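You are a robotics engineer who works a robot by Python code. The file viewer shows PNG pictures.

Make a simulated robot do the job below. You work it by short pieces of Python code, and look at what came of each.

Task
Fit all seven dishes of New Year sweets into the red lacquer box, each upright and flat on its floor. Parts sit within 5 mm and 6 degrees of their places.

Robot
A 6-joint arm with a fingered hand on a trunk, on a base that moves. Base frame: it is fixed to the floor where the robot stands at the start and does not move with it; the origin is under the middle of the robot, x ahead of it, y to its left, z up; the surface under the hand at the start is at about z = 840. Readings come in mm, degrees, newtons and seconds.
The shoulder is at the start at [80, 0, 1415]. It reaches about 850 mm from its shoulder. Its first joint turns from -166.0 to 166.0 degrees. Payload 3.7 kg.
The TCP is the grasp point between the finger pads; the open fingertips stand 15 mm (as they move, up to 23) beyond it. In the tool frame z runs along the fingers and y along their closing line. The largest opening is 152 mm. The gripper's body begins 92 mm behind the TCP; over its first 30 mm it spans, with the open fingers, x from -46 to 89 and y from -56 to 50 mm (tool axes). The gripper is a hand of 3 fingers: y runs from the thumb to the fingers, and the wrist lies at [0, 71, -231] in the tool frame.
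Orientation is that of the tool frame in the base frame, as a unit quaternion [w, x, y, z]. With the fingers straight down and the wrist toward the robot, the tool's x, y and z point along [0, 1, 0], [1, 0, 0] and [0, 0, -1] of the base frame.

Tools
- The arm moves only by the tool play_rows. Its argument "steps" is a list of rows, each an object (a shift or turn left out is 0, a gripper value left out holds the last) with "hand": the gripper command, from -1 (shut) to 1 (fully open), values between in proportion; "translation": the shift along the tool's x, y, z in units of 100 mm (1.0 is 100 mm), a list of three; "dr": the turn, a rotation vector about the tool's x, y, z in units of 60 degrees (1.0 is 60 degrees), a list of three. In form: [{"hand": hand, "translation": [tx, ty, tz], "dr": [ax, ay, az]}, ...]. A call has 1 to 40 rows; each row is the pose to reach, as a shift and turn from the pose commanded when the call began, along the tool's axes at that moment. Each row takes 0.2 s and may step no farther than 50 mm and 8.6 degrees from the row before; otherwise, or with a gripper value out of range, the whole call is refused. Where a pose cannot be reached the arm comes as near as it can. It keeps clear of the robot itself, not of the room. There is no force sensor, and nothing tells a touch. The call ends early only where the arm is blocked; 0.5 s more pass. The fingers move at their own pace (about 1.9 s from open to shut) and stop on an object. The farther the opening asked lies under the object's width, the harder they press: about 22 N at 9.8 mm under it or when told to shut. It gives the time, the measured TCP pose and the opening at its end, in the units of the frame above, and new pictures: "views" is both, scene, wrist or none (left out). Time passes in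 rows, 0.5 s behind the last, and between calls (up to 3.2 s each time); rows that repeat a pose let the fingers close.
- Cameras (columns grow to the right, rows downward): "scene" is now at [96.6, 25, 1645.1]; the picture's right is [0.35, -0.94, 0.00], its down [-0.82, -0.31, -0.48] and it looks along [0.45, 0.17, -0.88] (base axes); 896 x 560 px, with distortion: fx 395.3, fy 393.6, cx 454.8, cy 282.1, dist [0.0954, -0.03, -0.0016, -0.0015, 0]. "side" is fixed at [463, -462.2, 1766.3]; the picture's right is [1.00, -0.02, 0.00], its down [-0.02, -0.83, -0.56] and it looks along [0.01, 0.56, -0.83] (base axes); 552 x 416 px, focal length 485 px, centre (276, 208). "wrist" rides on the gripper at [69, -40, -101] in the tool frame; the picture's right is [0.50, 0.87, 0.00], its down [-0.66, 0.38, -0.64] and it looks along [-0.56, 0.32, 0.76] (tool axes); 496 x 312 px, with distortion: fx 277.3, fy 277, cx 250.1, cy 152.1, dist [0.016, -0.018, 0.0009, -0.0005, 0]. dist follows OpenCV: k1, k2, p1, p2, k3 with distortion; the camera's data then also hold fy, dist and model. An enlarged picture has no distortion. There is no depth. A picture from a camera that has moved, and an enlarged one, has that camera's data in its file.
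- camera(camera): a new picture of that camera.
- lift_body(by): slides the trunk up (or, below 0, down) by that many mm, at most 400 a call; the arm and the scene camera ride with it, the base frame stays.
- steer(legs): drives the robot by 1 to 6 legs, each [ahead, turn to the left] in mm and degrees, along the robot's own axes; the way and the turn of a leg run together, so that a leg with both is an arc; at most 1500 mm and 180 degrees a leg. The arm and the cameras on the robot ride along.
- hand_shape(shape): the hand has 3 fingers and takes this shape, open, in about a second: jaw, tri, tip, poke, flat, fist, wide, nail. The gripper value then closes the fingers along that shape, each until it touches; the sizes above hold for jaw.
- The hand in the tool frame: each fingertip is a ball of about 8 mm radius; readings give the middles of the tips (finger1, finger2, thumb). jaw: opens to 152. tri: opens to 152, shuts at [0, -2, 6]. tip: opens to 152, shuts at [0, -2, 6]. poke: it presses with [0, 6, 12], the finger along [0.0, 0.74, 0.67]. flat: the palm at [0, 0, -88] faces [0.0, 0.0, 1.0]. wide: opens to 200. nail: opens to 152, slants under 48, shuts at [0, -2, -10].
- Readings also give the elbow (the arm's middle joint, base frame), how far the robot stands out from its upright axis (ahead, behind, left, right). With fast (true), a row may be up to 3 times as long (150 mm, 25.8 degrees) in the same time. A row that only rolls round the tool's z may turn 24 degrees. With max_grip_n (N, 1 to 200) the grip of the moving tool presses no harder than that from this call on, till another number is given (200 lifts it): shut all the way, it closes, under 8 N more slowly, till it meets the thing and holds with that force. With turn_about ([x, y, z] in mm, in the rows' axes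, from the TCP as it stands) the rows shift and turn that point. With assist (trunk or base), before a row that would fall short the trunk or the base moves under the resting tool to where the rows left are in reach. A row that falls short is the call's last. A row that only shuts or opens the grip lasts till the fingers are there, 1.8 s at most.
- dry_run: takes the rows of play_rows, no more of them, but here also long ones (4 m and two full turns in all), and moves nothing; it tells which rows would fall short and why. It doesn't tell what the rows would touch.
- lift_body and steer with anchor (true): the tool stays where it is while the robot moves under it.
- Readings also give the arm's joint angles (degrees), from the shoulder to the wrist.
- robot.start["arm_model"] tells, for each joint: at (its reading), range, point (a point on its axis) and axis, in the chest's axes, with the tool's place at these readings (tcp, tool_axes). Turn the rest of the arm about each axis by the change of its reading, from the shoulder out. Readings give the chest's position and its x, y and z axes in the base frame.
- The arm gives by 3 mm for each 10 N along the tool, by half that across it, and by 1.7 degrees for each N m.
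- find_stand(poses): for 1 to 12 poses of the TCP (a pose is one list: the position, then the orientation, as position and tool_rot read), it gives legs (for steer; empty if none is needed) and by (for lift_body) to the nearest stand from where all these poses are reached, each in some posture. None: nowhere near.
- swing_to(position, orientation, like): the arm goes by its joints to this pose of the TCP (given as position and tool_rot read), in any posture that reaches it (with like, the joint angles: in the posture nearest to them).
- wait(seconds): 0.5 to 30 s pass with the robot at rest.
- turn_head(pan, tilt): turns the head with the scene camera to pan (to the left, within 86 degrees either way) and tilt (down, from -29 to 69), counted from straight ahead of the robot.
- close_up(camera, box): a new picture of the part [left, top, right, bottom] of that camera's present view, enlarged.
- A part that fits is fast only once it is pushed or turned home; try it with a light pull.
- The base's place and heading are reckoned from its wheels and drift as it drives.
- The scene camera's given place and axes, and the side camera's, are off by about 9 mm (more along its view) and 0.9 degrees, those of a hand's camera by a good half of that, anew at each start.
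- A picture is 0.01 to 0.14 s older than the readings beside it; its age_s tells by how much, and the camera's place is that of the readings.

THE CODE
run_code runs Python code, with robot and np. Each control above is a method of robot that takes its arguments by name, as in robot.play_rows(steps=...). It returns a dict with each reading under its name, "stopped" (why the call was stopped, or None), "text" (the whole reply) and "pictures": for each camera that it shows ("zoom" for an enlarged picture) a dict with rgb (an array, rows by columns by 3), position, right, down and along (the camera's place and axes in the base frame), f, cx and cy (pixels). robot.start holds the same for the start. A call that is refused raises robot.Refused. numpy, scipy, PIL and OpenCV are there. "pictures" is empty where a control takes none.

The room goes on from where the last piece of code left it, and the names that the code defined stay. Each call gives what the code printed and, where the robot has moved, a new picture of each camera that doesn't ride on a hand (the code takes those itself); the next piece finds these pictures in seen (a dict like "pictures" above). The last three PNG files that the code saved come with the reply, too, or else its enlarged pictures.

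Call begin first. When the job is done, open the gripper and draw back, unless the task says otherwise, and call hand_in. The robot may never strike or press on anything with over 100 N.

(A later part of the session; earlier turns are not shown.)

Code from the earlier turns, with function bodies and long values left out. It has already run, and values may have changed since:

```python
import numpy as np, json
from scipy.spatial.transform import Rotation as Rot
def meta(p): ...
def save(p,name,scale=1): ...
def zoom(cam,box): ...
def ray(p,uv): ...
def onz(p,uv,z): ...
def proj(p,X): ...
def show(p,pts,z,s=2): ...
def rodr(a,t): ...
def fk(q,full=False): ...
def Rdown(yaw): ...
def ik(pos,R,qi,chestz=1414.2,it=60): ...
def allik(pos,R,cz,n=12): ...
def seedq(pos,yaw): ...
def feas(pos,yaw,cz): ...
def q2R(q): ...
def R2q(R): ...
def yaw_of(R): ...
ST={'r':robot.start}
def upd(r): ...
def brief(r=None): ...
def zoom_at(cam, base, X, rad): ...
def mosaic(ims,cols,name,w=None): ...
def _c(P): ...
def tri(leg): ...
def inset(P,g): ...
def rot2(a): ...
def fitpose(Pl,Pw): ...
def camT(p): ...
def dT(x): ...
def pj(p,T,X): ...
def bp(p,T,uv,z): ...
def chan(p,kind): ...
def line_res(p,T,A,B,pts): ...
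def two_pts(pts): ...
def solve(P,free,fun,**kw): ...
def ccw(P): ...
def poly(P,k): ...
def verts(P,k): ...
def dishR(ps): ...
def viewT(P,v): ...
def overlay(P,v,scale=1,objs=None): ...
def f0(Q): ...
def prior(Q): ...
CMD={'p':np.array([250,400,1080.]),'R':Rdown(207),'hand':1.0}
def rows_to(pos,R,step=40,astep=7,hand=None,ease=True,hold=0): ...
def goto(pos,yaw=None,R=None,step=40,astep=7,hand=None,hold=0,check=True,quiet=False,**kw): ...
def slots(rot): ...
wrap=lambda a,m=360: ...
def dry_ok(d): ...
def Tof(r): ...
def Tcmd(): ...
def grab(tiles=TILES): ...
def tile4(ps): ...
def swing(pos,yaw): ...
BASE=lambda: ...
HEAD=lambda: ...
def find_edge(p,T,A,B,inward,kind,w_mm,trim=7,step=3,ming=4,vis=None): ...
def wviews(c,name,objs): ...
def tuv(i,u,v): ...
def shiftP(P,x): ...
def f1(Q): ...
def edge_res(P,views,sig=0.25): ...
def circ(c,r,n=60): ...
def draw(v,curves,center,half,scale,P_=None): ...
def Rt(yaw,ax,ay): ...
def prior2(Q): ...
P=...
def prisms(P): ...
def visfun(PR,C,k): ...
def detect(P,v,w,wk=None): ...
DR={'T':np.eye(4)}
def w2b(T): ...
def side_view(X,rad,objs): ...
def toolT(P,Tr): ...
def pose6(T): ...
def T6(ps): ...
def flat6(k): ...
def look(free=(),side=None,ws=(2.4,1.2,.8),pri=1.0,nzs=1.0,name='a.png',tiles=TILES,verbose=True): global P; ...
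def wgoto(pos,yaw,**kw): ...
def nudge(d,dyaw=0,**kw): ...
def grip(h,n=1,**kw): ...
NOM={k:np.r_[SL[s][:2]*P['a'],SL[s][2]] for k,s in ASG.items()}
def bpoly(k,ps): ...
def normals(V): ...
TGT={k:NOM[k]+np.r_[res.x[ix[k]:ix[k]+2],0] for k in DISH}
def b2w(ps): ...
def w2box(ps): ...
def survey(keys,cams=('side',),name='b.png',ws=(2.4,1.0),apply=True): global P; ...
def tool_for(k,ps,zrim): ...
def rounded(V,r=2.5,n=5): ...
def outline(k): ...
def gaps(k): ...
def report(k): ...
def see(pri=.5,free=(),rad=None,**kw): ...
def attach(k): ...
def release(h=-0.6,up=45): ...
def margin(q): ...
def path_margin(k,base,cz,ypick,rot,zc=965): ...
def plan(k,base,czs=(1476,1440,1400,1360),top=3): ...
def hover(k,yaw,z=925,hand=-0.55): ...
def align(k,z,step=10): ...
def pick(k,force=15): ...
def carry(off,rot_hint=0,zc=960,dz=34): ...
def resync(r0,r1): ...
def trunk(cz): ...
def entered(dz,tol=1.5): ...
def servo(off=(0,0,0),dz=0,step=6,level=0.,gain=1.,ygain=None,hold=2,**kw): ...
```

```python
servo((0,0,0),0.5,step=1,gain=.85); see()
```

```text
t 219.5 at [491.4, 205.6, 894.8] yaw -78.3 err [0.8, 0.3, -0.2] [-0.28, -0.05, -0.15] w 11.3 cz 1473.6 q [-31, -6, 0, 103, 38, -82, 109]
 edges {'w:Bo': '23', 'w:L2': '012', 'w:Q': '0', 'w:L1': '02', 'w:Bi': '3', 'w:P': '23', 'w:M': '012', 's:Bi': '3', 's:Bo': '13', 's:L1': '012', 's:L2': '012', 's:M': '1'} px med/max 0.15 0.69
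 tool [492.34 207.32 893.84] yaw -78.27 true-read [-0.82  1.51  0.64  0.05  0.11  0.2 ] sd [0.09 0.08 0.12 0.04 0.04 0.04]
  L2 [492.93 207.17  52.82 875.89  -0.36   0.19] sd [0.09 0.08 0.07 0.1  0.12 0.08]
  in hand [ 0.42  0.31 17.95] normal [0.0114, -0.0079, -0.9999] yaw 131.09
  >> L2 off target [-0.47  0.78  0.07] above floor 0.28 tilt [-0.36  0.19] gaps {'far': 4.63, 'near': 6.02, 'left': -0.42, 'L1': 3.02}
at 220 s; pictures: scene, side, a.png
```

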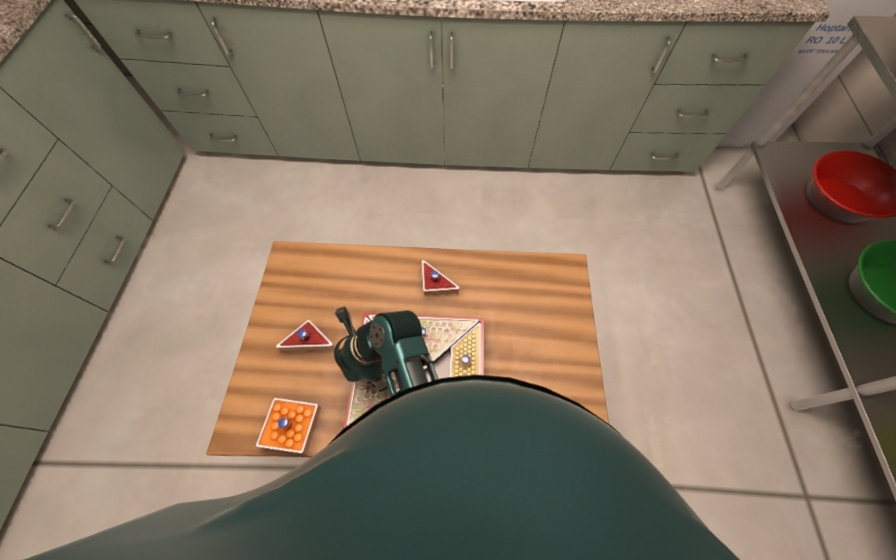

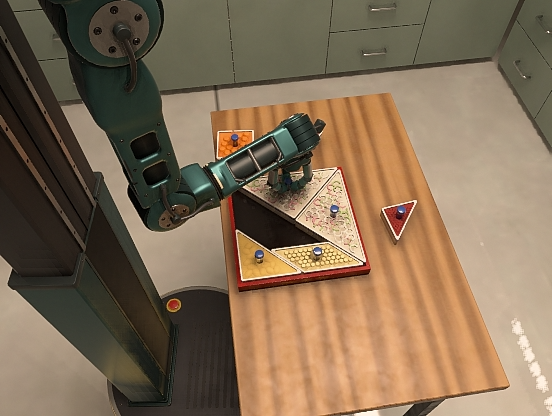

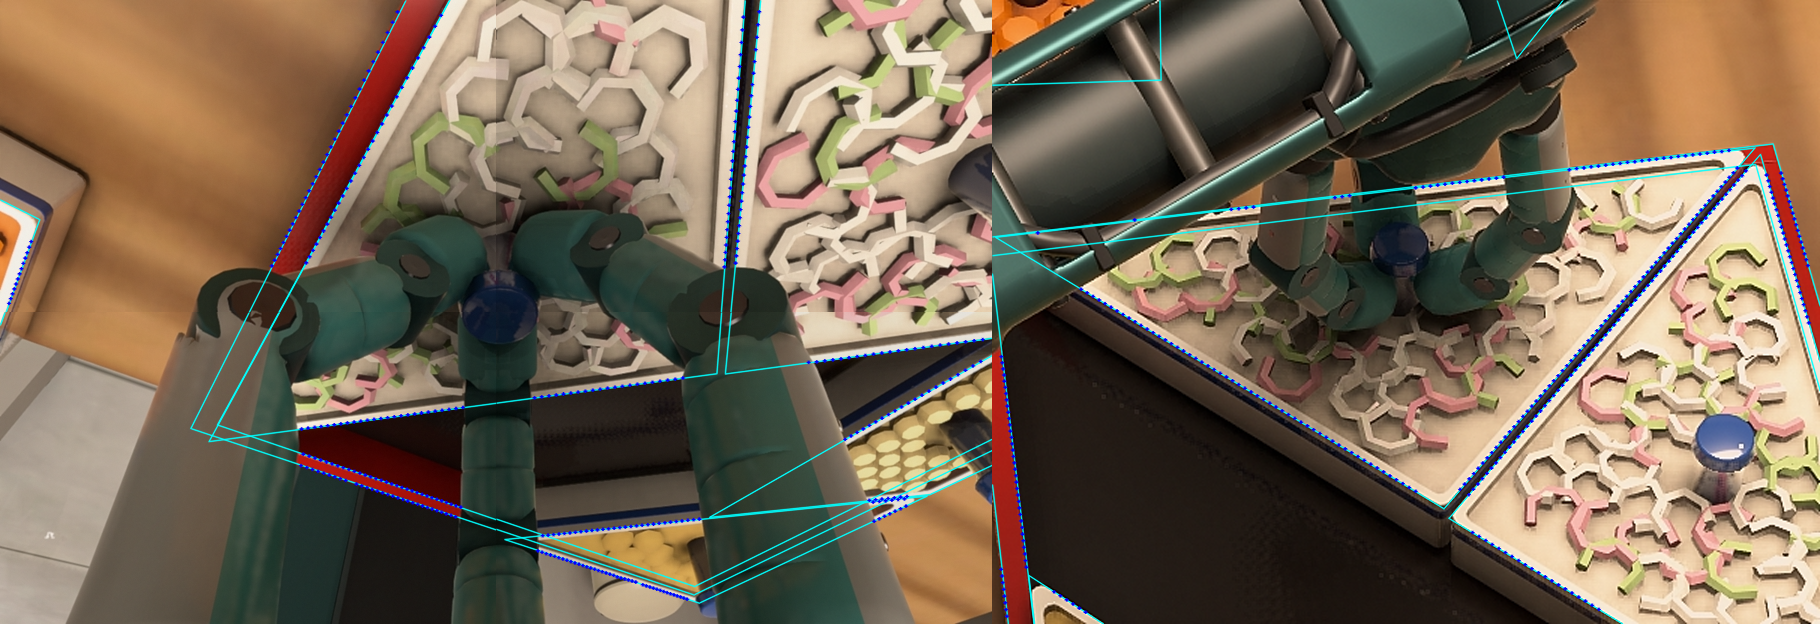

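```python
nudge([.5,-.2,-.7],hold=2); see(name=None)
release()
look(free=['L2','L1'],side=[([*P['L2'][:2],880],125)]); report('L2'); report('L1')
```

```text
t 220.2 at [491.9, 205.4, 894.1] yaw -78.3 err [0.3, 0.5, 0.5] [-0.28, -0.05, -0.15] w 11.3 cz 1473.6 q [-31, -6, 0, 103, 38, -82, 109]
 edges {'w:Bo': '23', 'w:L2': '012', 'w:Q': '0', 'w:L1': '02', 'w:Bi': '3', 'w:P': '23', 'w:M': '012', 's:Bi': '3', 's:Bo': '13', 's:L1': '012', 's:L2': '012', 's:M': '1'} px med/max 0.15 0.75
 tool [492.38 207.34 893.84] yaw -78.27 true-read [-0.8   1.52  0.65  0.07  0.09  0.2 ] sd [0.09 0.08 0.12 0.04 0.04 0.04]
  L2 [493.   207.19  52.83 875.83  -0.38   0.21] sd [0.09 0.08 0.07 0.11 0.12 0.08]
  in hand [ 0.45  0.32 18.01] normal [0.0122, -0.0085, -0.9999] yaw 131.10
  >> L2 off target [-0.39  0.79  0.09] above floor 0.23 tilt [-0.38  0.21] gaps {'far': 4.57, 'near': 6.08, 'left': -0.45, 'L1': 2.96}
grip -0.6 w 30.4 [[20.4, 12.1, 6.0], [-20.2, 12.0, 5.5], [-0.3, -23.3, 6.9]] [492.3, 206.0, 894.5] None
t 223.3 at [491.9, 205.4, 939.1] yaw -78.3 err [1.0, 1.2, -1.3] [-0.27, -0.17, -0.15] w 30.3 cz 1474.0 q [-31, -6, 0, 112, 37, -90, 115]
 edges {'w:Bo': '23', 'w:L2': '012', 'w:Q': '01', 'w:L1': '02', 'w:P': '02', 'w:Bi': '3', 'w:M': '12', 's:Bi': '3', 's:Bo': '1', 's:L1': '012', 's:L2': '012'} px med/max 0.12 0.62
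 tool [492.83 207.57 937.53] yaw -78.32 true-read [ 0.44  0.28 -0.51 -0.02  0.18  0.17] sd [0.14 0.11 0.09 0.04 0.05 0.04]
  L2 [493.03 207.07  52.75] sd [0.1  0.09 0.07]
  L1 [591.58 130.35 -37.25] sd [0.12 0.1  0.09]
  >> L2 off target [-0.38  0.67  0.  ] above floor 0.00 tilt [0. 0.] gaps {'far': 4.41, 'near': 6.24, 'left': -0.27, 'L1': 3.04}
  >> L1 off target [0.73 0.16 0.  ] above floor 0.00 tilt [0. 0.] gaps {'far': -0.33, 'left': 6.46, 'right': 4.19, 'P': 2.84, 'L2': 3.04}
at 223 s; pictures: scene, side, a.png
```

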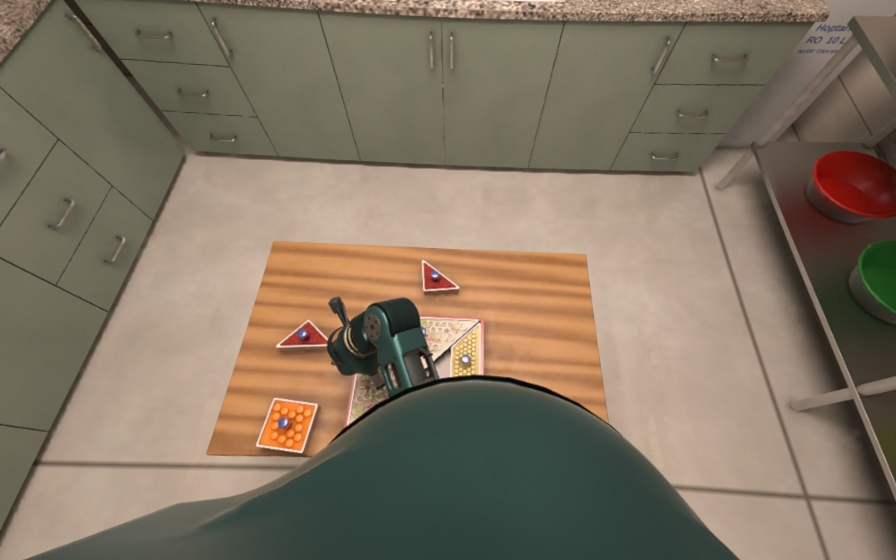

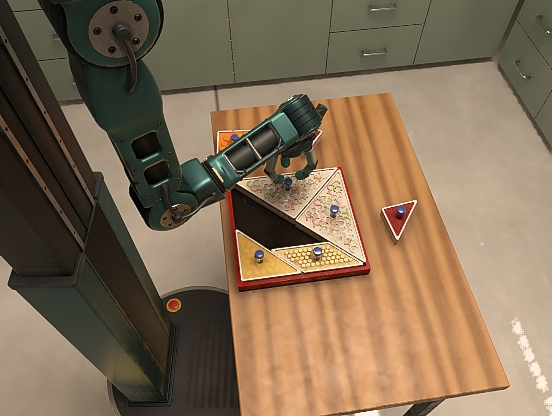

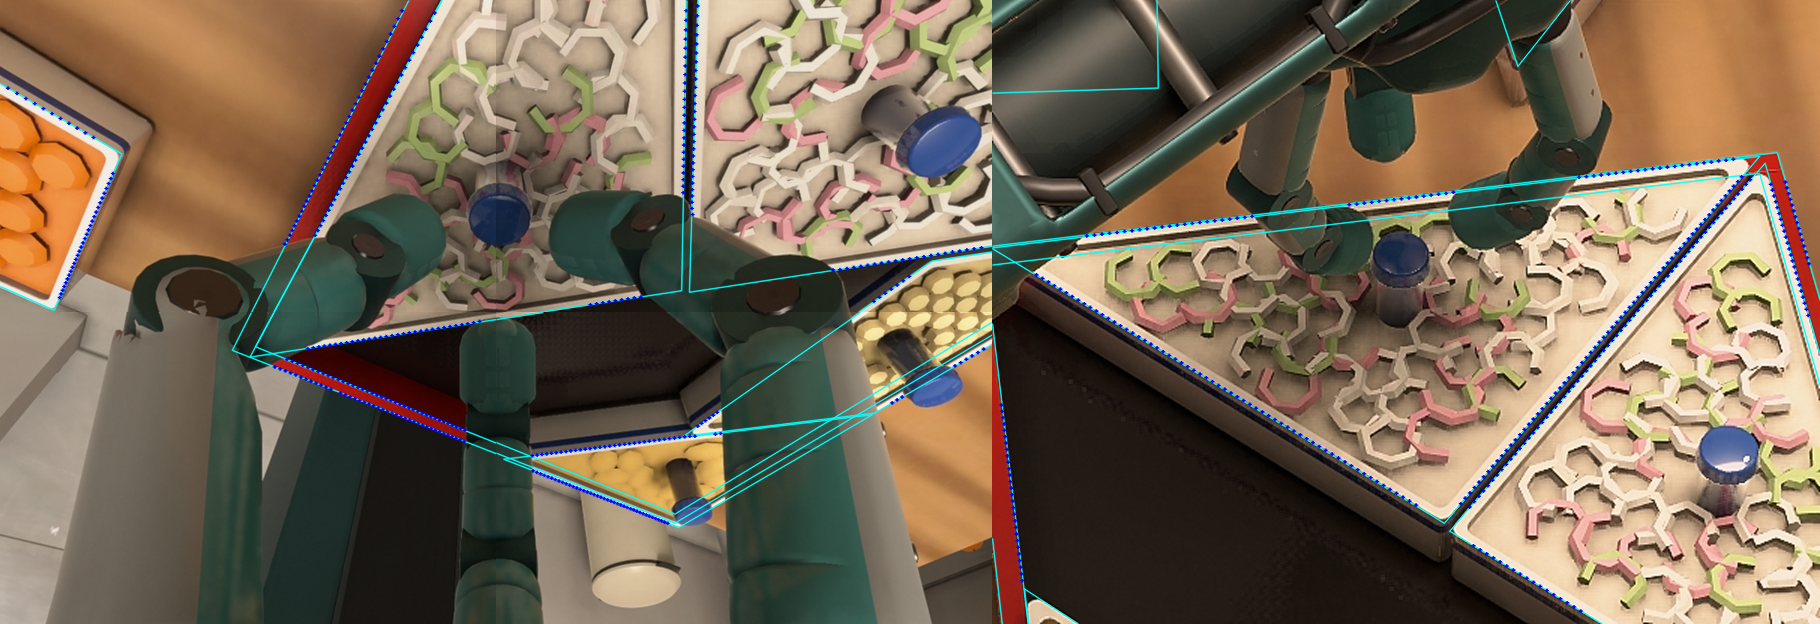

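```python
TGT['S2']=NOM['S2']+[1.2,-1.2,0]
def gaps_at(k,off):
    old=P[k]; P[k]=b2w(TGT[k]+np.array(off,float)); g=gaps(k); P[k]=old; return g
print(gaps_at('S2',(0,0,0)),gaps_at('S2',(-4.5,2,0)))
hover('S2',-92)
```

```text
{'L1': 1.28, 'P': 0.97, 'M': 6.94, 'L2': 6.17} {'L1': 3.05, 'P': 2.96, 'M': 5.17, 'L2': 5.06}
t 224.0 at [491.9, 205.4, 950.0] yaw -78.3 err [0.4, -1.1, -1.7] [-0.15, -0.15, -0.15] w 30.3 cz 1474.0 q [-31, -6, 0, 114, 37, -91, 116]
t 226.8 at [737.7, 130.0, 950.6] yaw -92.0 err [-0.4, -1.2, 0.4] [0.0, 0.11, -0.29] w 33.2 cz 1474.0 q [-7, 28, 0, 68, 39, -88, 101]
t 229.2 at [737.7, 130.0, 925.6] yaw -92.0 err [0.6, -0.6, 0.5] [0.0, 0.0, -0.29] w 33.2 cz 1474.0 q [-7, 29, 0, 61, 40, -84, 98]
 edges {'w:Bo': '13', 'w:S2': '012', 'w:Bi': '3', 'w:L1': '012', 'w:L2': '012', 'w:P': '0123', 'w:M': '1', 's:Bo': '1', 's:L1': '1', 's:S2': '012'} px med/max 0.15 0.77
 tool [738.57 131.   925.53] yaw -92.31 true-read [0.19 1.06 0.22 0.08 0.14 0.05] sd [0.11 0.13 0.16 0.04 0.04 0.03]
  S2 [738.75 130.56 -75.11] sd [0.08 0.1  0.1 ]
moved [-0.03 -0.06  0.04] knob - tool [ 0.17 -0.44]
at 229 s; pictures: scene, side, a.png
```

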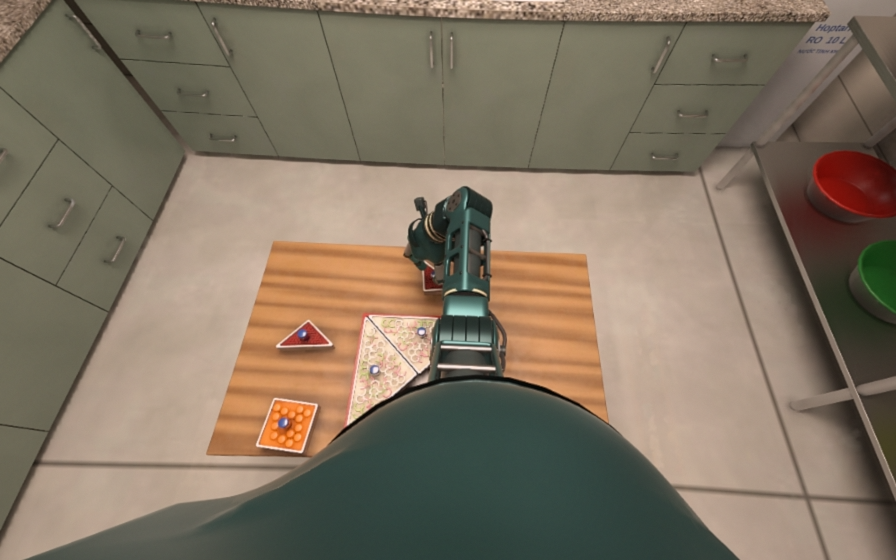

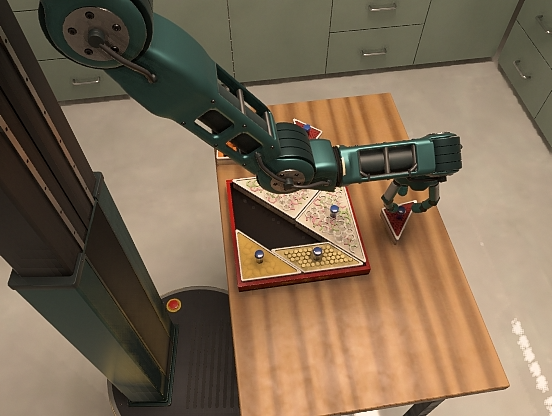

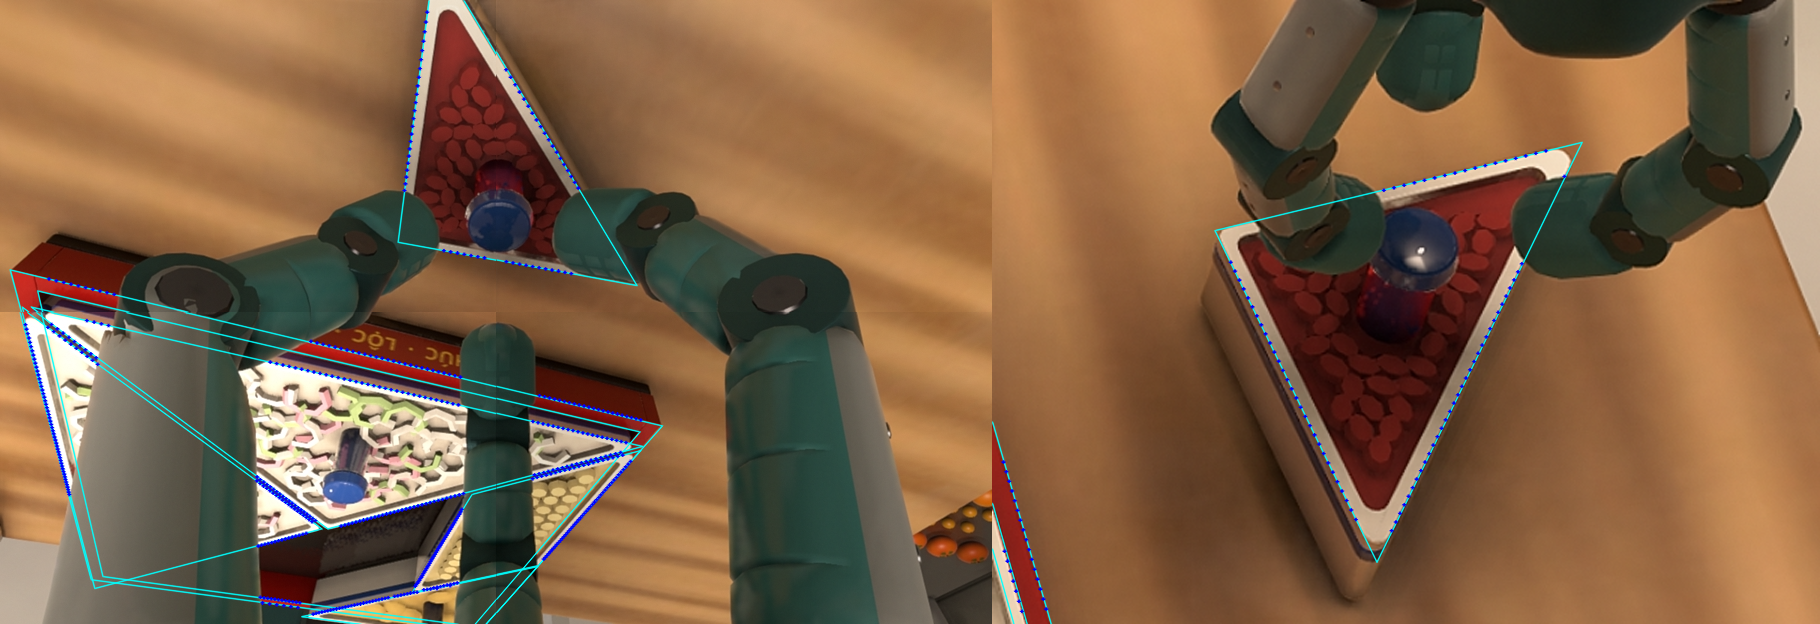

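```python
pick('S2',force=15)
assert np.abs(P['S2'][4:]).max()<3
carry((-4.5,2,0),-52,zc=962)
servo((-4.5,2,0),29,level=.8); see(name='b.png')
```

```text
t 231.1 at [737.8, 129.0, 886.9] yaw -92.0 err [1.5, 0.4, 0.3] [0.0, 0.0, -0.29] w 33.2 cz 1474.0 q [-7, 31, 0, 48, 41, -76, 90]
at knob: error [-1.   -0.65  0.23] moved [-0.07 -0.01  0.06]
t 231.6 at [736.8, 128.3, 887.2] yaw -92.0 err [-0.4, 1.8, 0.0] [0.0, 0.0, -0.29] w 33.2 cz 1474.0 q [-7, 31, 0, 49, 41, -76, 91]
grip -0.7 w 23.1 [[14.5, 8.7, 5.7], [-15.7, 9.1, 5.3], [-0.9, -19.4, 6.6]] [736.2, 130.1, 887.1] None
grip -1 w 11.2 [[10.7, 6.2, 5.9], [-11.6, 6.7, 5.4], [-0.4, -13.0, 6.0]] [736.2, 130.0, 886.9] None
t 235.7 at [736.8, 128.3, 907.2] yaw -92.0 err [0.7, 0.4, -0.9] [-0.11, 0.12, -0.29] w 10.8 cz 1474.0 q [-7, 29, 0, 56, 40, -80, 94]
 edges {'w:S2': '012', 'w:Bo': '1', 'w:L1': '012', 'w:L2': '01', 'w:P': '012', 's:Bo': '1', 's:S2': '01'} px med/max 0.09 0.64
 tool [738.12 129.56 906.39] yaw -92.28 true-read [ 0.05  0.99 -0.49  0.1  -0.07  0.1 ] sd [0.17 0.15 0.23 0.04 0.07 0.03]
  S2 [737.66 129.63 -75.49 888.03   0.49   0.13] sd [0.08 0.15 0.1  0.35 0.3  0.78]
  in hand [-0.46 -0.02 18.36] normal [0.0027, 0.0063, -1.0] yaw 16.79
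t 237.7 at [736.8, 128.3, 962.0] yaw -92.0 err [-1.6, 0.4, 1.4] [0.0, 0.11, -0.29] w 10.8 cz 1474.0 q [-7, 28, 0, 71, 39, -90, 103]
turn -51.76678158023793 to yaw -144.04458811667922
t 241.3 at [505.4, 76.2, 962.6] yaw -144.0 err [1.6, -1.3, 0.6] [-0.15, -0.05, -0.21] w 10.8 cz 1474.0 q [-12, -21, 0, 130, 16, -72, 156]
t 243.8 at [505.4, 76.2, 928.6] yaw -144.0 err [-0.1, -1.5, 0.4] [-0.1, -0.2, -0.21] w 10.8 cz 1474.0 q [-12, -22, 0, 123, 17, -64, 154]
 edges {'w:L1': '2', 'w:L2': '012', 'w:S2': '012', 'w:Bo': '03', 'w:P': '23', 'w:M': '012', 'w:Bi': '3', 'w:Q': '12', 's:L1': '0', 's:L2': '2', 's:S2': '012', 's:P': '123', 's:M': '1'} px med/max 0.14 0.98
 tool [506.39  75.97 928.47] yaw -144.10 true-read [ 1.44 -0.07 -0.47  0.04  0.11  0.07] sd [0.11 0.06 0.11 0.03 0.04 0.03]
  S2 [ 506.23   76.23 -127.22  909.6     0.32    0.81] sd [0.14 0.16 0.16 0.21 0.49 0.27]
  in hand [-0.33 -0.06 18.87] normal [0.0144, -0.0062, -0.9999] yaw 16.88
  >> S2 off target [-4.84  1.46  0.04] above floor 34.00 tilt [0.32 0.81] gaps {'L1': 3.73, 'P': 2.54, 'M': 4.44, 'L2': 5.74}
Traceback (most recent call last):
  File "code58", line 5, in <module>
    servo((-4.5,2,0),29,level=.8); see(name='b.png')
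    ~~~~~^^^^^^^^^^^^^^^^^^^^^^^^
  File "code48", line 10, in servo
    return goto(CMD['p']+Rb.T@d,R=Rb.T@dR@Rb@CMD['R'],step=step,astep=3,hold=hold,**kw)
  File "code10", line 21, in goto
    if not dry_ok(d): raise RuntimeError('dry run: '+d['text'])
                      ^^^^^^^^^^^^^^^^^^^^^^^^^^^^^^^^^^^^^^^^^
RuntimeError: dry run: would fall short: row 1, 2, 3 (row 1: the arm would meet the robot's body; short by 4.0 mm and 1.0 degrees; the last pose is in reach with the trunk moved by -50.0 mm; with assist the robot looks for a place from which the rows are in reach)
fingertips at the last pose, as now bent (base frame): [[507.0, 64.0, 918.0], [493.0, 82.0, 918.0], [516.0, 84.0, 918.0]]
at 244 s; pictures: scene, side, a.png
```

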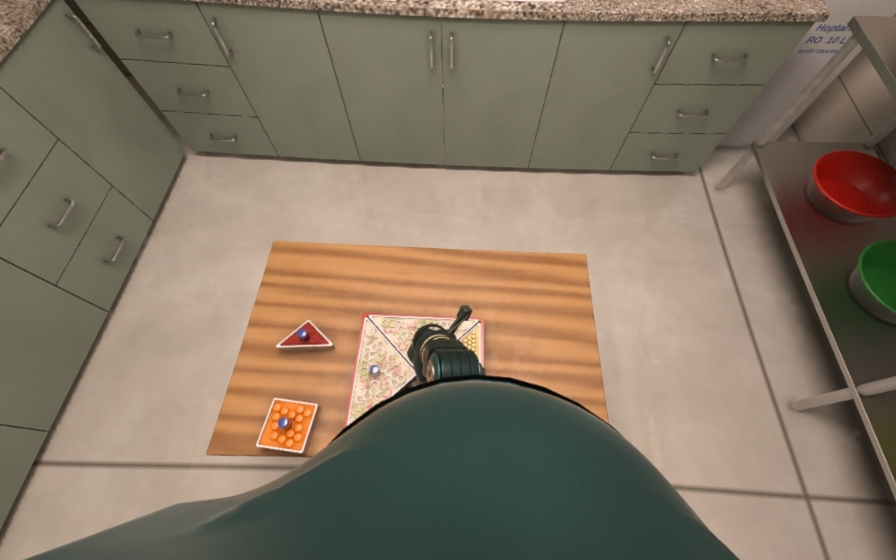

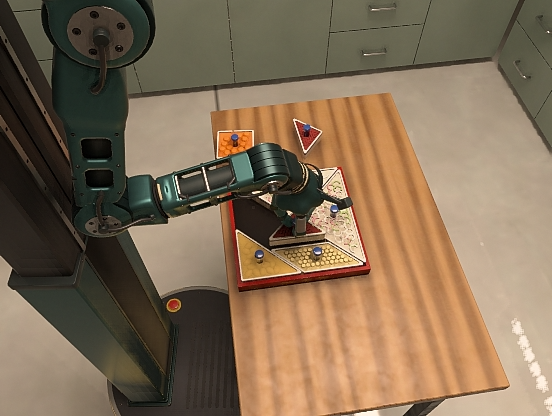

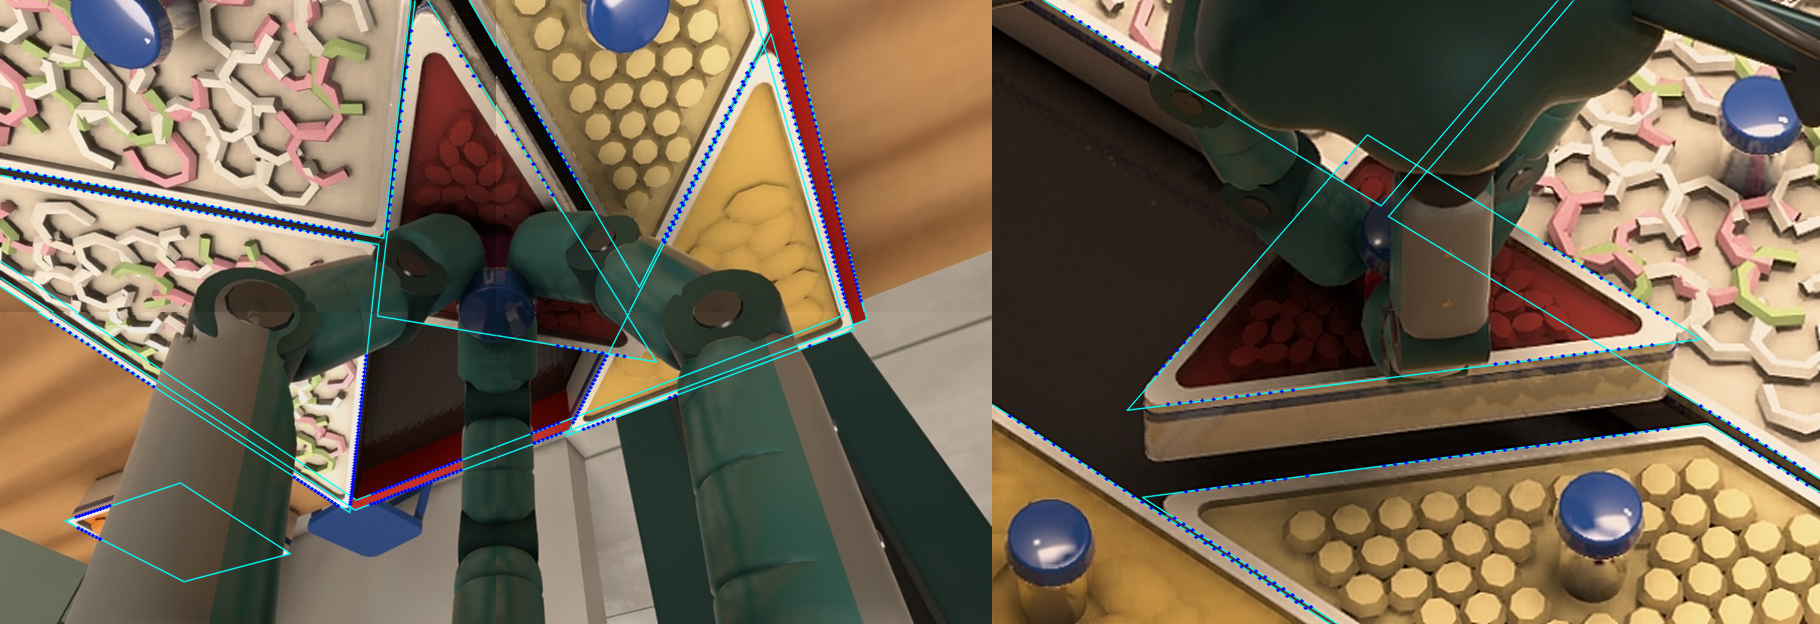

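```python
nudge([0,0,40],step=8)
nudge([80,0,0],step=15)
r0=ST['r']; r=upd(robot.steer(legs=[[-100,0]])); print(r['robot x, y, heading'],r['position'],r['stopped']); resync(r0,r)
upd(robot.wait(seconds=1)); print(ST['r']['position'],CMD['p'])
look(ws=(4,2.5,1.5,.8),nzs=3,pri=1,side=[([490,76,930],100)])
```

```text
t 245.9 at [505.4, 76.2, 968.6] yaw -144.0 err [0.7, 1.4, 0.9] [-0.1, -0.2, -0.21] w 10.9 cz 1474.0 q [-12, -21, 0, 131, 15, -73, 157]
t 248.2 at [585.4, 76.2, 968.6] yaw -144.0 err [0.0, 1.0, 0.6] [-0.21, -0.15, -0.21] w 11.4 cz 1474.0 q [-8, -7, 0, 120, 17, -77, 154]
[103.5, -1.0, -0.1] [486.2, 76.2, 968.5] None
[486.5, 76.2, 968.4] [488.79  73.39 968.57]
 edges {'w:L1': '02', 'w:L2': '012', 'w:S2': '12', 'w:Bo': '03', 'w:P': '23', 'w:M': '012', 'w:Bi': '3', 'w:Q': '12', 's:L1': '02', 's:L2': '02', 's:S2': '012', 's:P': '123', 's:M': '12'} px med/max 0.12 1.07
 tool [485.63  77.77 968.6 ] yaw -144.12 true-read [-1.2   0.32  0.02  0.12  0.14  0.18] sd [0.11 0.07 0.1  0.03 0.05 0.02]
  S2 [ 485.38   78.01 -127.25  949.96    0.84    0.9 ] sd [0.14 0.26 0.28 0.44 0.5  0.49]
  in hand [-0.37  0.02 18.64] normal [0.0225, -0.0018, -0.9997] yaw 16.87
at 251 s; pictures: scene, side, a.png
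```

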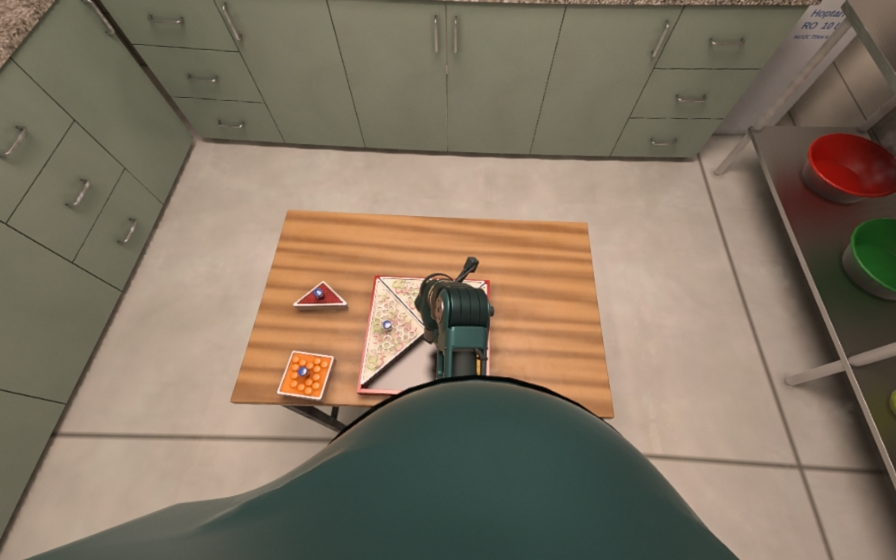

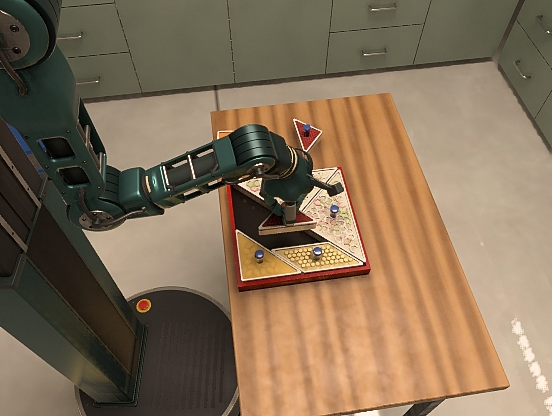

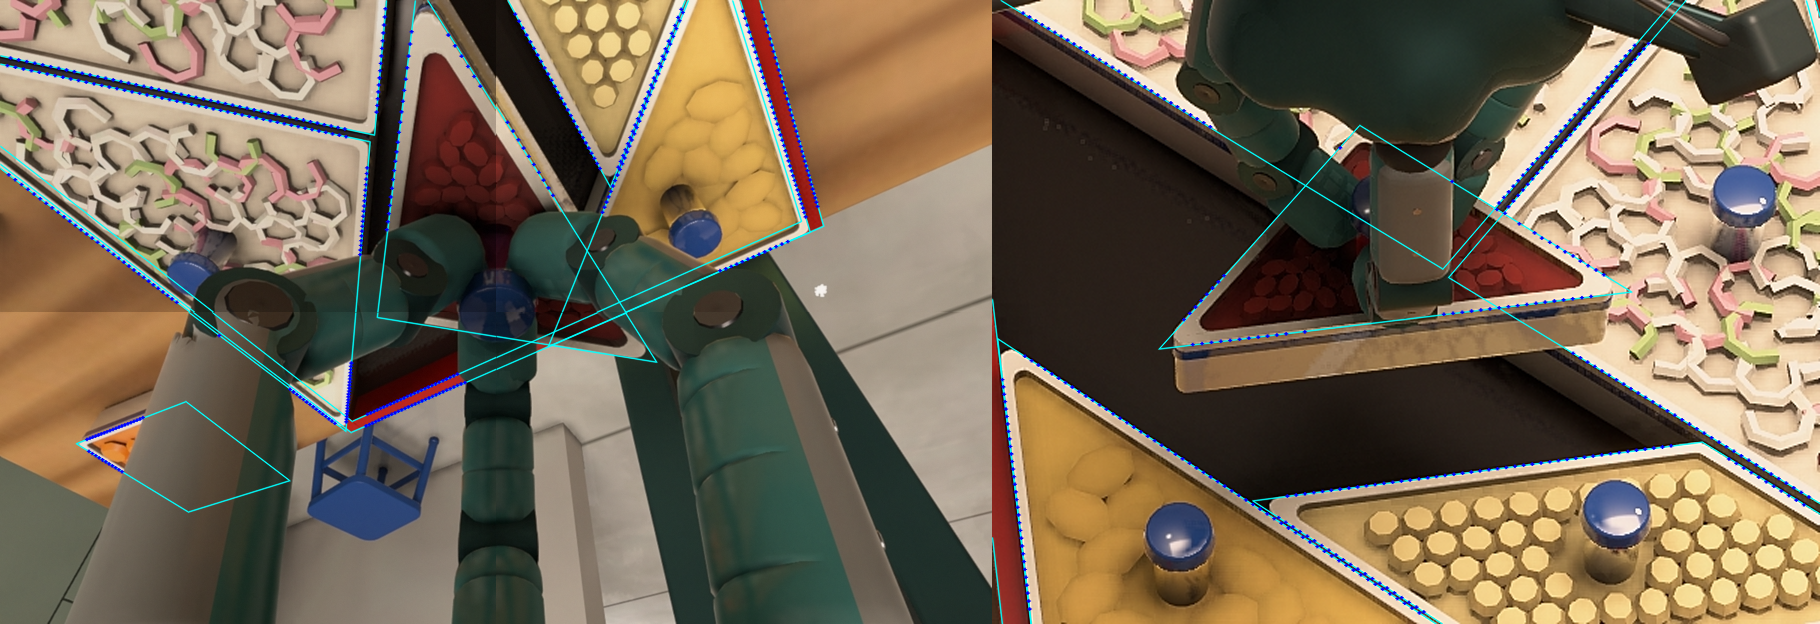

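```python
DR['T'][:3,3]=[.3,.9,-.5]; CMD['p']=np.array([485.8,76.4,968.8]); CMD['R']=Rdown(-144.1)
servo((-4.5,2,0),70,step=8,level=.6)
nudge([0,0,-41],step=8,hold=2); see(name=None)
assert min(gaps('S2').values())>1.3
servo((-4.5,2,0),18,step=4,gain=.7,level=.4); see(name=None); entered(18,2)
servo((-2,1,0),2.5,step=3,gain=.8); see(); entered(2.5,2)
```

```text
t 253.0 at [506.7, 75.4, 964.5] yaw -144.1 err [-0.0, 0.1, -1.1] [-0.16, -0.02, -0.16] w 11.2 cz 1474.0 q [-8, -4, 0, 116, 18, -75, 153]
t 255.7 at [506.7, 75.4, 923.5] yaw -144.1 err [-1.4, 0.3, 2.0] [-0.16, -0.02, -0.16] w 11.2 cz 1474.0 q [-8, -5, 0, 108, 18, -67, 150]
 edges {'w:L1': '2', 'w:L2': '012', 'w:S2': '012', 'w:Bo': '03', 'w:P': '23', 'w:M': '012', 'w:Bi': '3', 'w:Q': '12', 's:L1': '0', 's:L2': '2', 's:S2': '012', 's:P': '123', 's:M': '1'} px med/max 0.15 1.40
 tool [505.63  76.84 924.29] yaw -144.11 true-read [-0.33 -0.01 -0.05  0.17  0.12  0.14] sd [0.1  0.06 0.1  0.03 0.04 0.03]
  S2 [ 505.5    77.04 -127.28  905.44    0.07    0.19] sd [0.12 0.14 0.16 0.2  0.38 0.24]
  in hand [-0.49  0.01 18.85] normal [0.0159, -0.0031, -0.9999] yaw 16.83
  >> S2 off target [-5.45  2.37 -0.03] above floor 29.83 tilt [0.07 0.19] gaps {'L1': 3.48, 'P': 3.39, 'M': 4.74, 'L2': 5.29}
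t 257.8 at [507.4, 75.2, 911.6] yaw -144.1 err [-1.4, 0.8, 0.6] [-0.09, -0.1, -0.16] w 11.2 cz 1474.0 q [-8, -5, 0, 106, 19, -64, 149]
 edges {'w:L1': '02', 'w:L2': '012', 'w:S2': '012', 'w:Bo': '03', 'w:P': '23', 'w:M': '012', 'w:Bi': '3', 'w:Q': '12', 's:L1': '0', 's:L2': '2', 's:S2': '012', 's:P': '123', 's:M': '1'} px med/max 0.17 0.74
 tool [506.37  76.14 912.1 ] yaw -144.12 true-read [ 0.49 -0.46 -0.03  0.03  0.18  0.13] sd [0.07 0.04 0.08 0.02 0.04 0.02]
  S2 [ 506.5    76.23 -127.49  893.46    0.07    0.11] sd [0.16 0.13 0.15 0.2  0.38 0.23]
  in hand [-0.24 -0.13 18.65] normal [0.0153, -0.0023, -0.9999] yaw 16.63
  >> S2 off target [-4.57  1.43 -0.24] above floor 17.85 tilt [0.07 0.11] gaps {'L1': 3.41, 'P': 2.27, 'M': 4.82, 'L2': 5.53}
t 260.5 at [509.5, 75.1, 896.3] yaw -144.0 err [-0.4, 1.0, -0.1] [-0.14, 0.06, -0.26] w 11.1 cz 1474.0 q [-8, -5, 0, 102, 19, -61, 148]
 edges {'w:L1': '02', 'w:L2': '012', 'w:S2': '012', 'w:P': '23', 'w:Bo': '03', 'w:M': '012', 'w:Bi': '3', 'w:Q': '12', 's:L1': '0', 's:S2': '012', 's:P': '123', 's:M': '1'} px med/max 0.11 0.60
 tool [509.1   76.11 896.33] yaw -144.10 true-read [-0.75  0.52 -0.44  0.1   0.06  0.15] sd [0.06 0.04 0.07 0.02 0.03 0.02]
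  S2 [ 508.84   76.63 -127.52  877.12   -0.05   -0.11] sd [0.08 0.09 0.11 0.16 0.32 0.19]
  in hand [-0.83 -0.07 19.2 ] normal [0.0112, -0.0003, -0.9999] yaw 16.58
  >> S2 off target [-2.2   1.51 -0.27] above floor 1.51 tilt [-0.05 -0.11] gaps {'L1': 1.64, 'P': 2.26, 'M': 6.58, 'L2': 4.92}
at 261 s; pictures: scene, side, a.png
```

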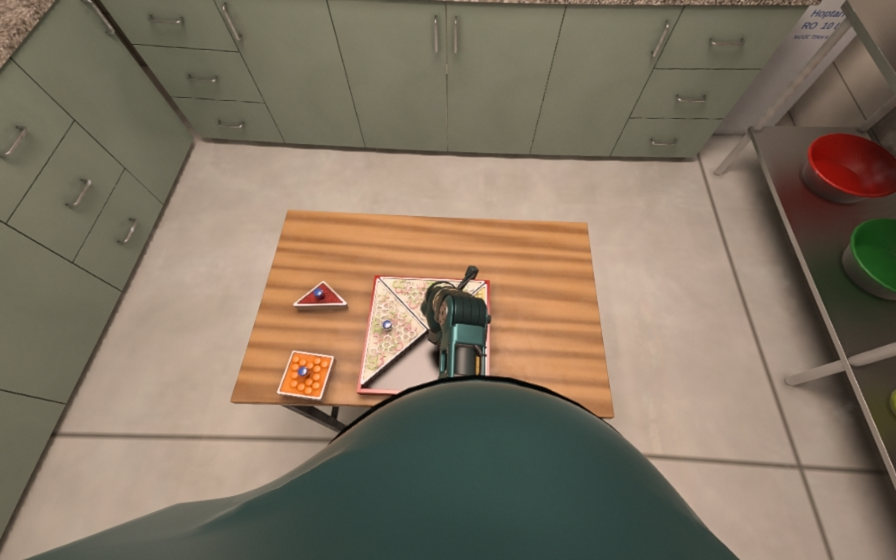

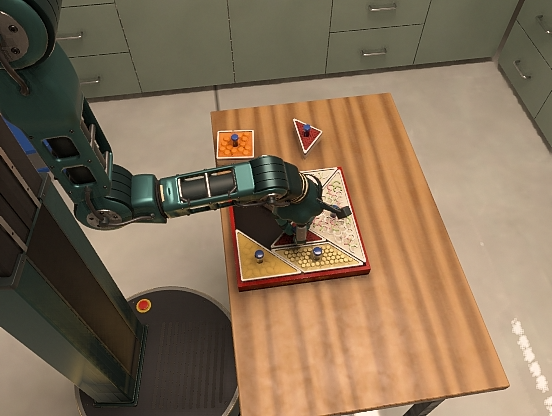

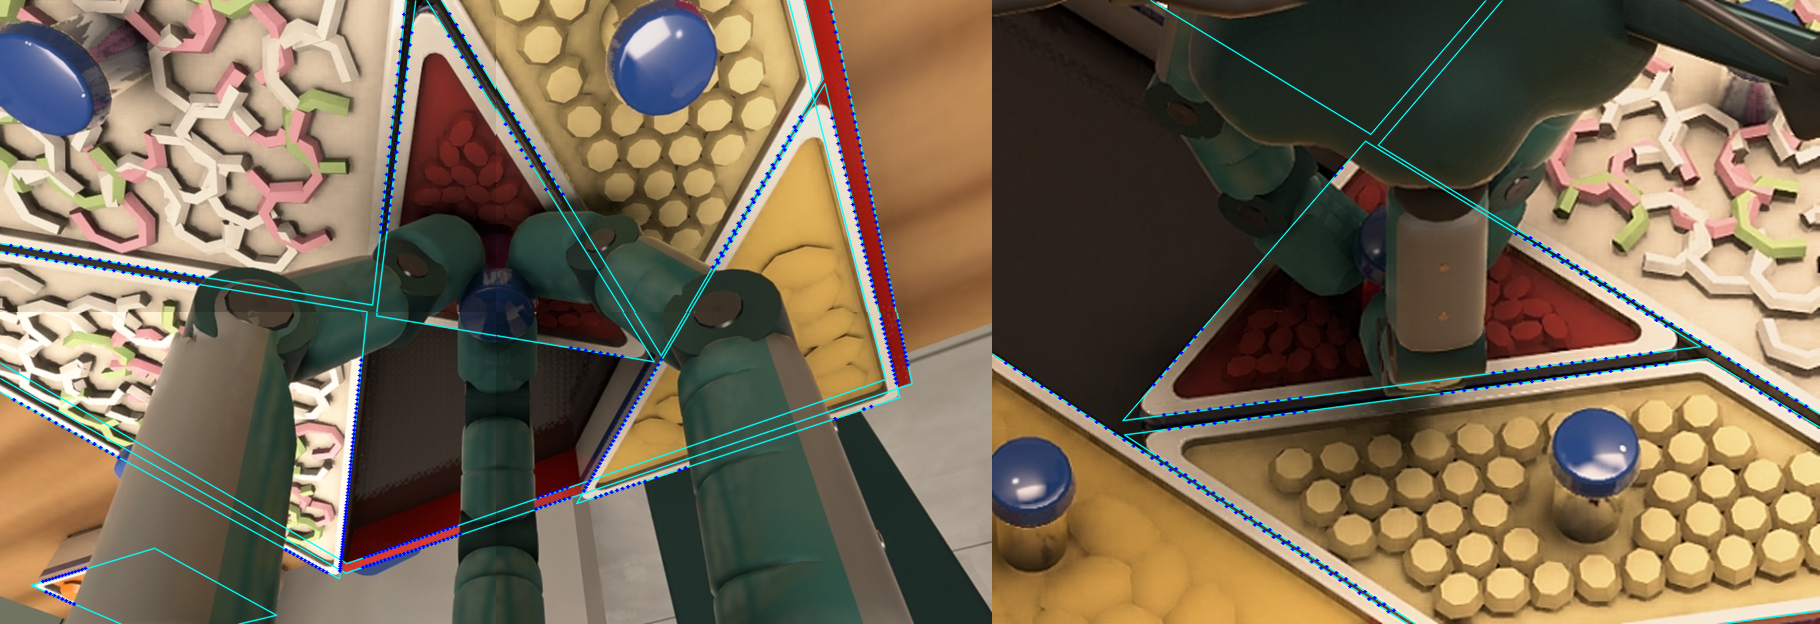

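```python
servo((0,0,0),0.0,step=1,gain=.9); see()
```

```text
t 262.6 at [511.6, 74.1, 894.8] yaw -143.9 err [-1.4, 0.9, 1.3] [-0.09, -0.1, -0.37] w 11.1 cz 1474.0 q [-8, -4, 0, 101, 20, -61, 148]
 edges {'w:L1': '02', 'w:L2': '012', 'w:S2': '012', 'w:P': '23', 'w:Bo': '03', 'w:M': '012', 'w:Bi': '3', 'w:Q': '12', 's:L1': '0', 's:S2': '012', 's:P': '0123', 's:M': '1'} px med/max 0.12 0.60
 tool [511.39  75.45 894.69] yaw -144.10 true-read [ 1.28  0.74 -0.67  0.12  0.04  0.14] sd [0.06 0.04 0.07 0.02 0.03 0.02]
  S2 [ 511.05   75.98 -127.57  875.47   -0.2    -0.02] sd [0.08 0.09 0.11 0.14 0.33 0.18]
  in hand [-0.88 -0.02 19.22] normal [0.0101, -0.003, -0.9999] yaw 16.53
  >> S2 off target [-0.1   0.56 -0.32] above floor -0.14 tilt [-0.2  -0.02] gaps {'L1': 0.85, 'P': 1.22, 'M': 7.37, 'L2': 5.68}
at 263 s; pictures: scene, side, a.png
```

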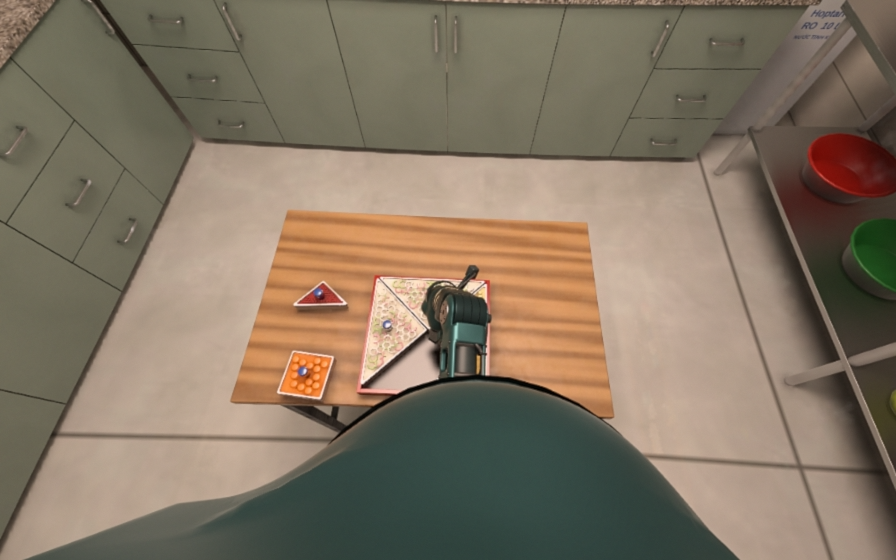

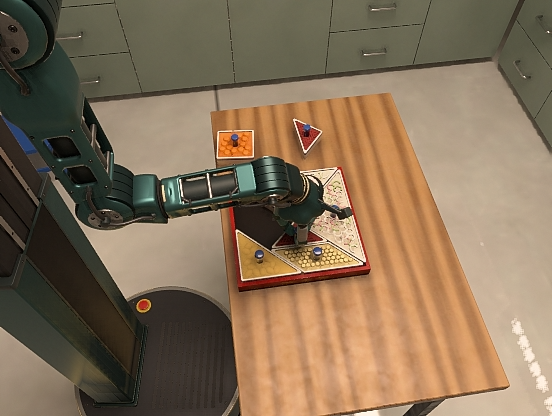

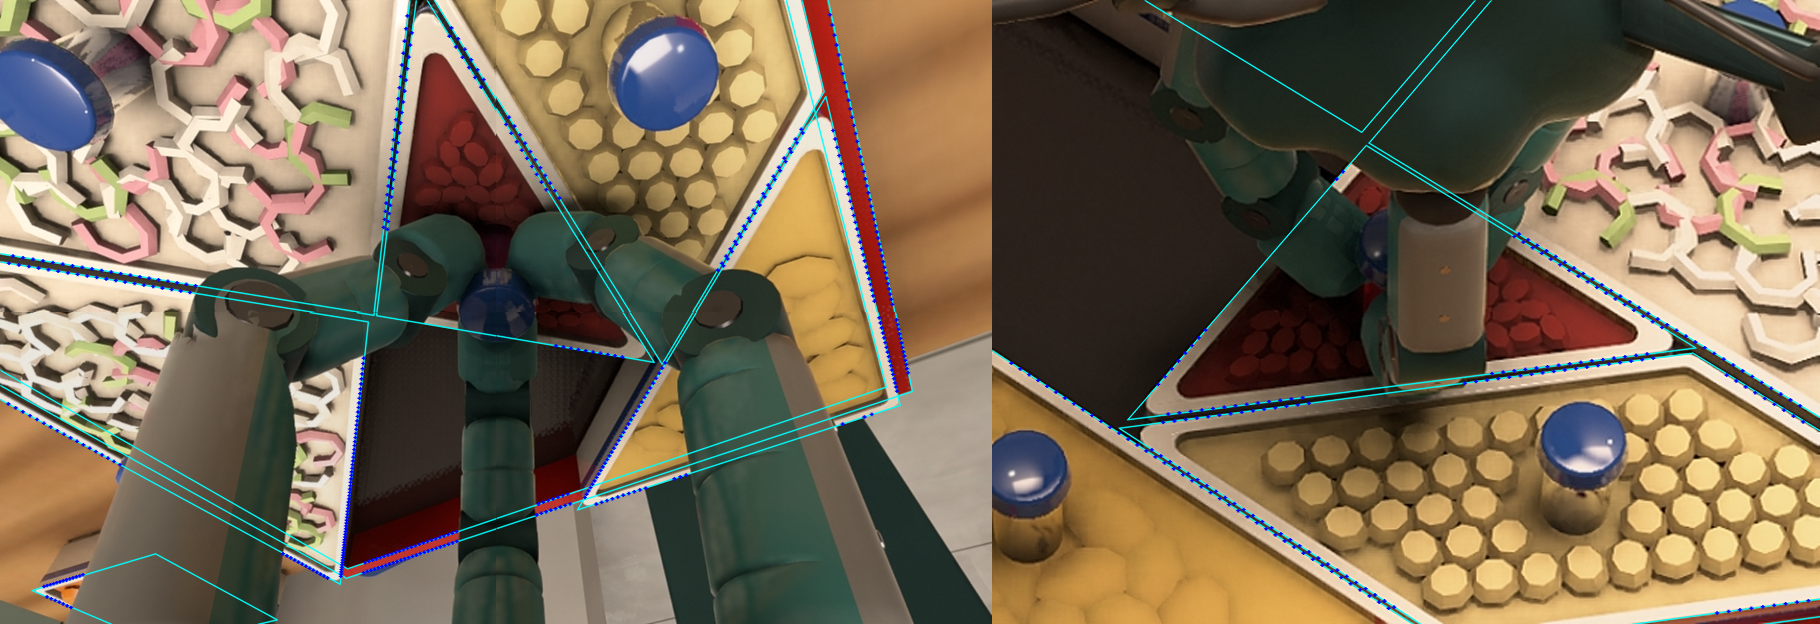

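```python
nudge([.1,-.6,0],.2,hold=2); see(name=None,verbose=False)
release()
look(free=['S2','P','L1'],side=[([*P['S2'][:2],880],90)]); report('S2')
def dry_path(pts):
    rows=[]
    for pos,y in pts:
        T=np.eye(4); T[:3,:3]=Rdown(y); T[:3,3]=pos; T=w2b(T)
        rows.append({'translation':(CMD['R'].T@(T[:3,3]-CMD['p'])/100).tolist(),'dr':(np.degrees(Rot.from_matrix(CMD['R'].T@T[:3,:3]).as_rotvec())/60).tolist()})
    return robot.dry_run(steps=rows)['text'].split('\n')[0]
def test(k,y,rot):
    A=P[k][:2]; B=b2w(TGT[k])[:2]
    return dry_path([([*A,955],y),([*A,886],y),([*A,963],y),([*B,963],y+rot),([*(B-[6,0]),892],y+rot),([*(B+[0,-6]),892],y+rot)])
for y in(-70,-80,-90,-100): print('S1',y,test('S1',y,-4))
for y,rot in((-50,-39),(-60,-39),(-70,-39),(-110,51),(-100,51)): print('Q',y,rot,test('Q',y,rot))
```

```text
t 263.7 at [511.7, 73.5, 894.8] yaw -143.7 err [0.6, 0.8, 1.1] [-0.04, 0.01, -0.16] w 11.1 cz 1474.0 q [-7, -4, 0, 101, 20, -61, 147]
  >> S2 off target [-0.13 -0.27 -0.01] above floor -0.11 tilt [-0.33 -0.04] gaps {'L1': 1.65, 'P': 0.58, 'M': 6.57, 'L2': 6.56}
grip -0.6 w 30.4 [[20.3, 12.0, 5.9], [-20.3, 12.7, 5.7], [0.5, -23.3, 5.8]] [512.3, 74.1, 895.8] None
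t 266.8 at [511.7, 73.5, 939.8] yaw -143.7 err [-0.8, -1.1, -0.8] [-0.09, -0.09, -0.05] w 30.4 cz 1474.0 q [-7, -4, 0, 110, 19, -70, 150]
 edges {'w:L1': '02', 'w:L2': '012', 'w:S2': '012', 'w:Bo': '03', 'w:P': '23', 'w:M': '012', 'w:Bi': '3', 'w:Q': '03', 's:L1': '0', 's:S2': '012', 's:P': '0123', 's:M': '1'} px med/max 0.10 0.53
 tool [511.67  73.84 938.63] yaw -143.62 true-read [ 0.24  0.5  -1.42  0.09  0.09  0.14] sd [0.09 0.08 0.1  0.04 0.04 0.03]
  S2 [ 511.19   75.2  -127.27] sd [0.09 0.06 0.11]
  P [ 548.48   25.74 -172.31] sd [0.1  0.05 0.07]
  L1 [591.52 130.41 -37.24] sd [0.1  0.09 0.1 ]
  >> S2 off target [-0.07 -0.23 -0.02] above floor 0.00 tilt [0. 0.] gaps {'P': 0.81, 'L1': 1.5, 'M': 6.74, 'L2': 6.4}
S1 -70 would fall short: row 2 (row 2: the arm is stretched; short by 8.0 mm and 0.0 degrees; another posture of the arm reaches the last pose; with assist the robot looks for a place from which the rows are in reach)
S1 -80 every row is in reach
S1 -90 every row is in reach
S1 -100 every row is in reach
Q -50 -39 every row is in reach
Q -60 -39 every row is in reach
Q -70 -39 every row is in reach
Q -110 51 would fall short: row 4 (row 4: joint 5 at its end (1 is at the shoulder); short by 17.0 mm and 4.0 degrees; another posture of the arm reaches the last pose; with assist the robot looks for a place from which the rows are in reach)
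Q -100 51 would fall short: row 4, 5 (row 4: joint 5 at its end (1 is at the shoulder); short by 42.0 mm and 9.0 degrees; another posture of the arm reaches the last pose; with assist the robot looks for a place from which the rows are in reach)
at 267 s; pictures: scene, side, a.png
```

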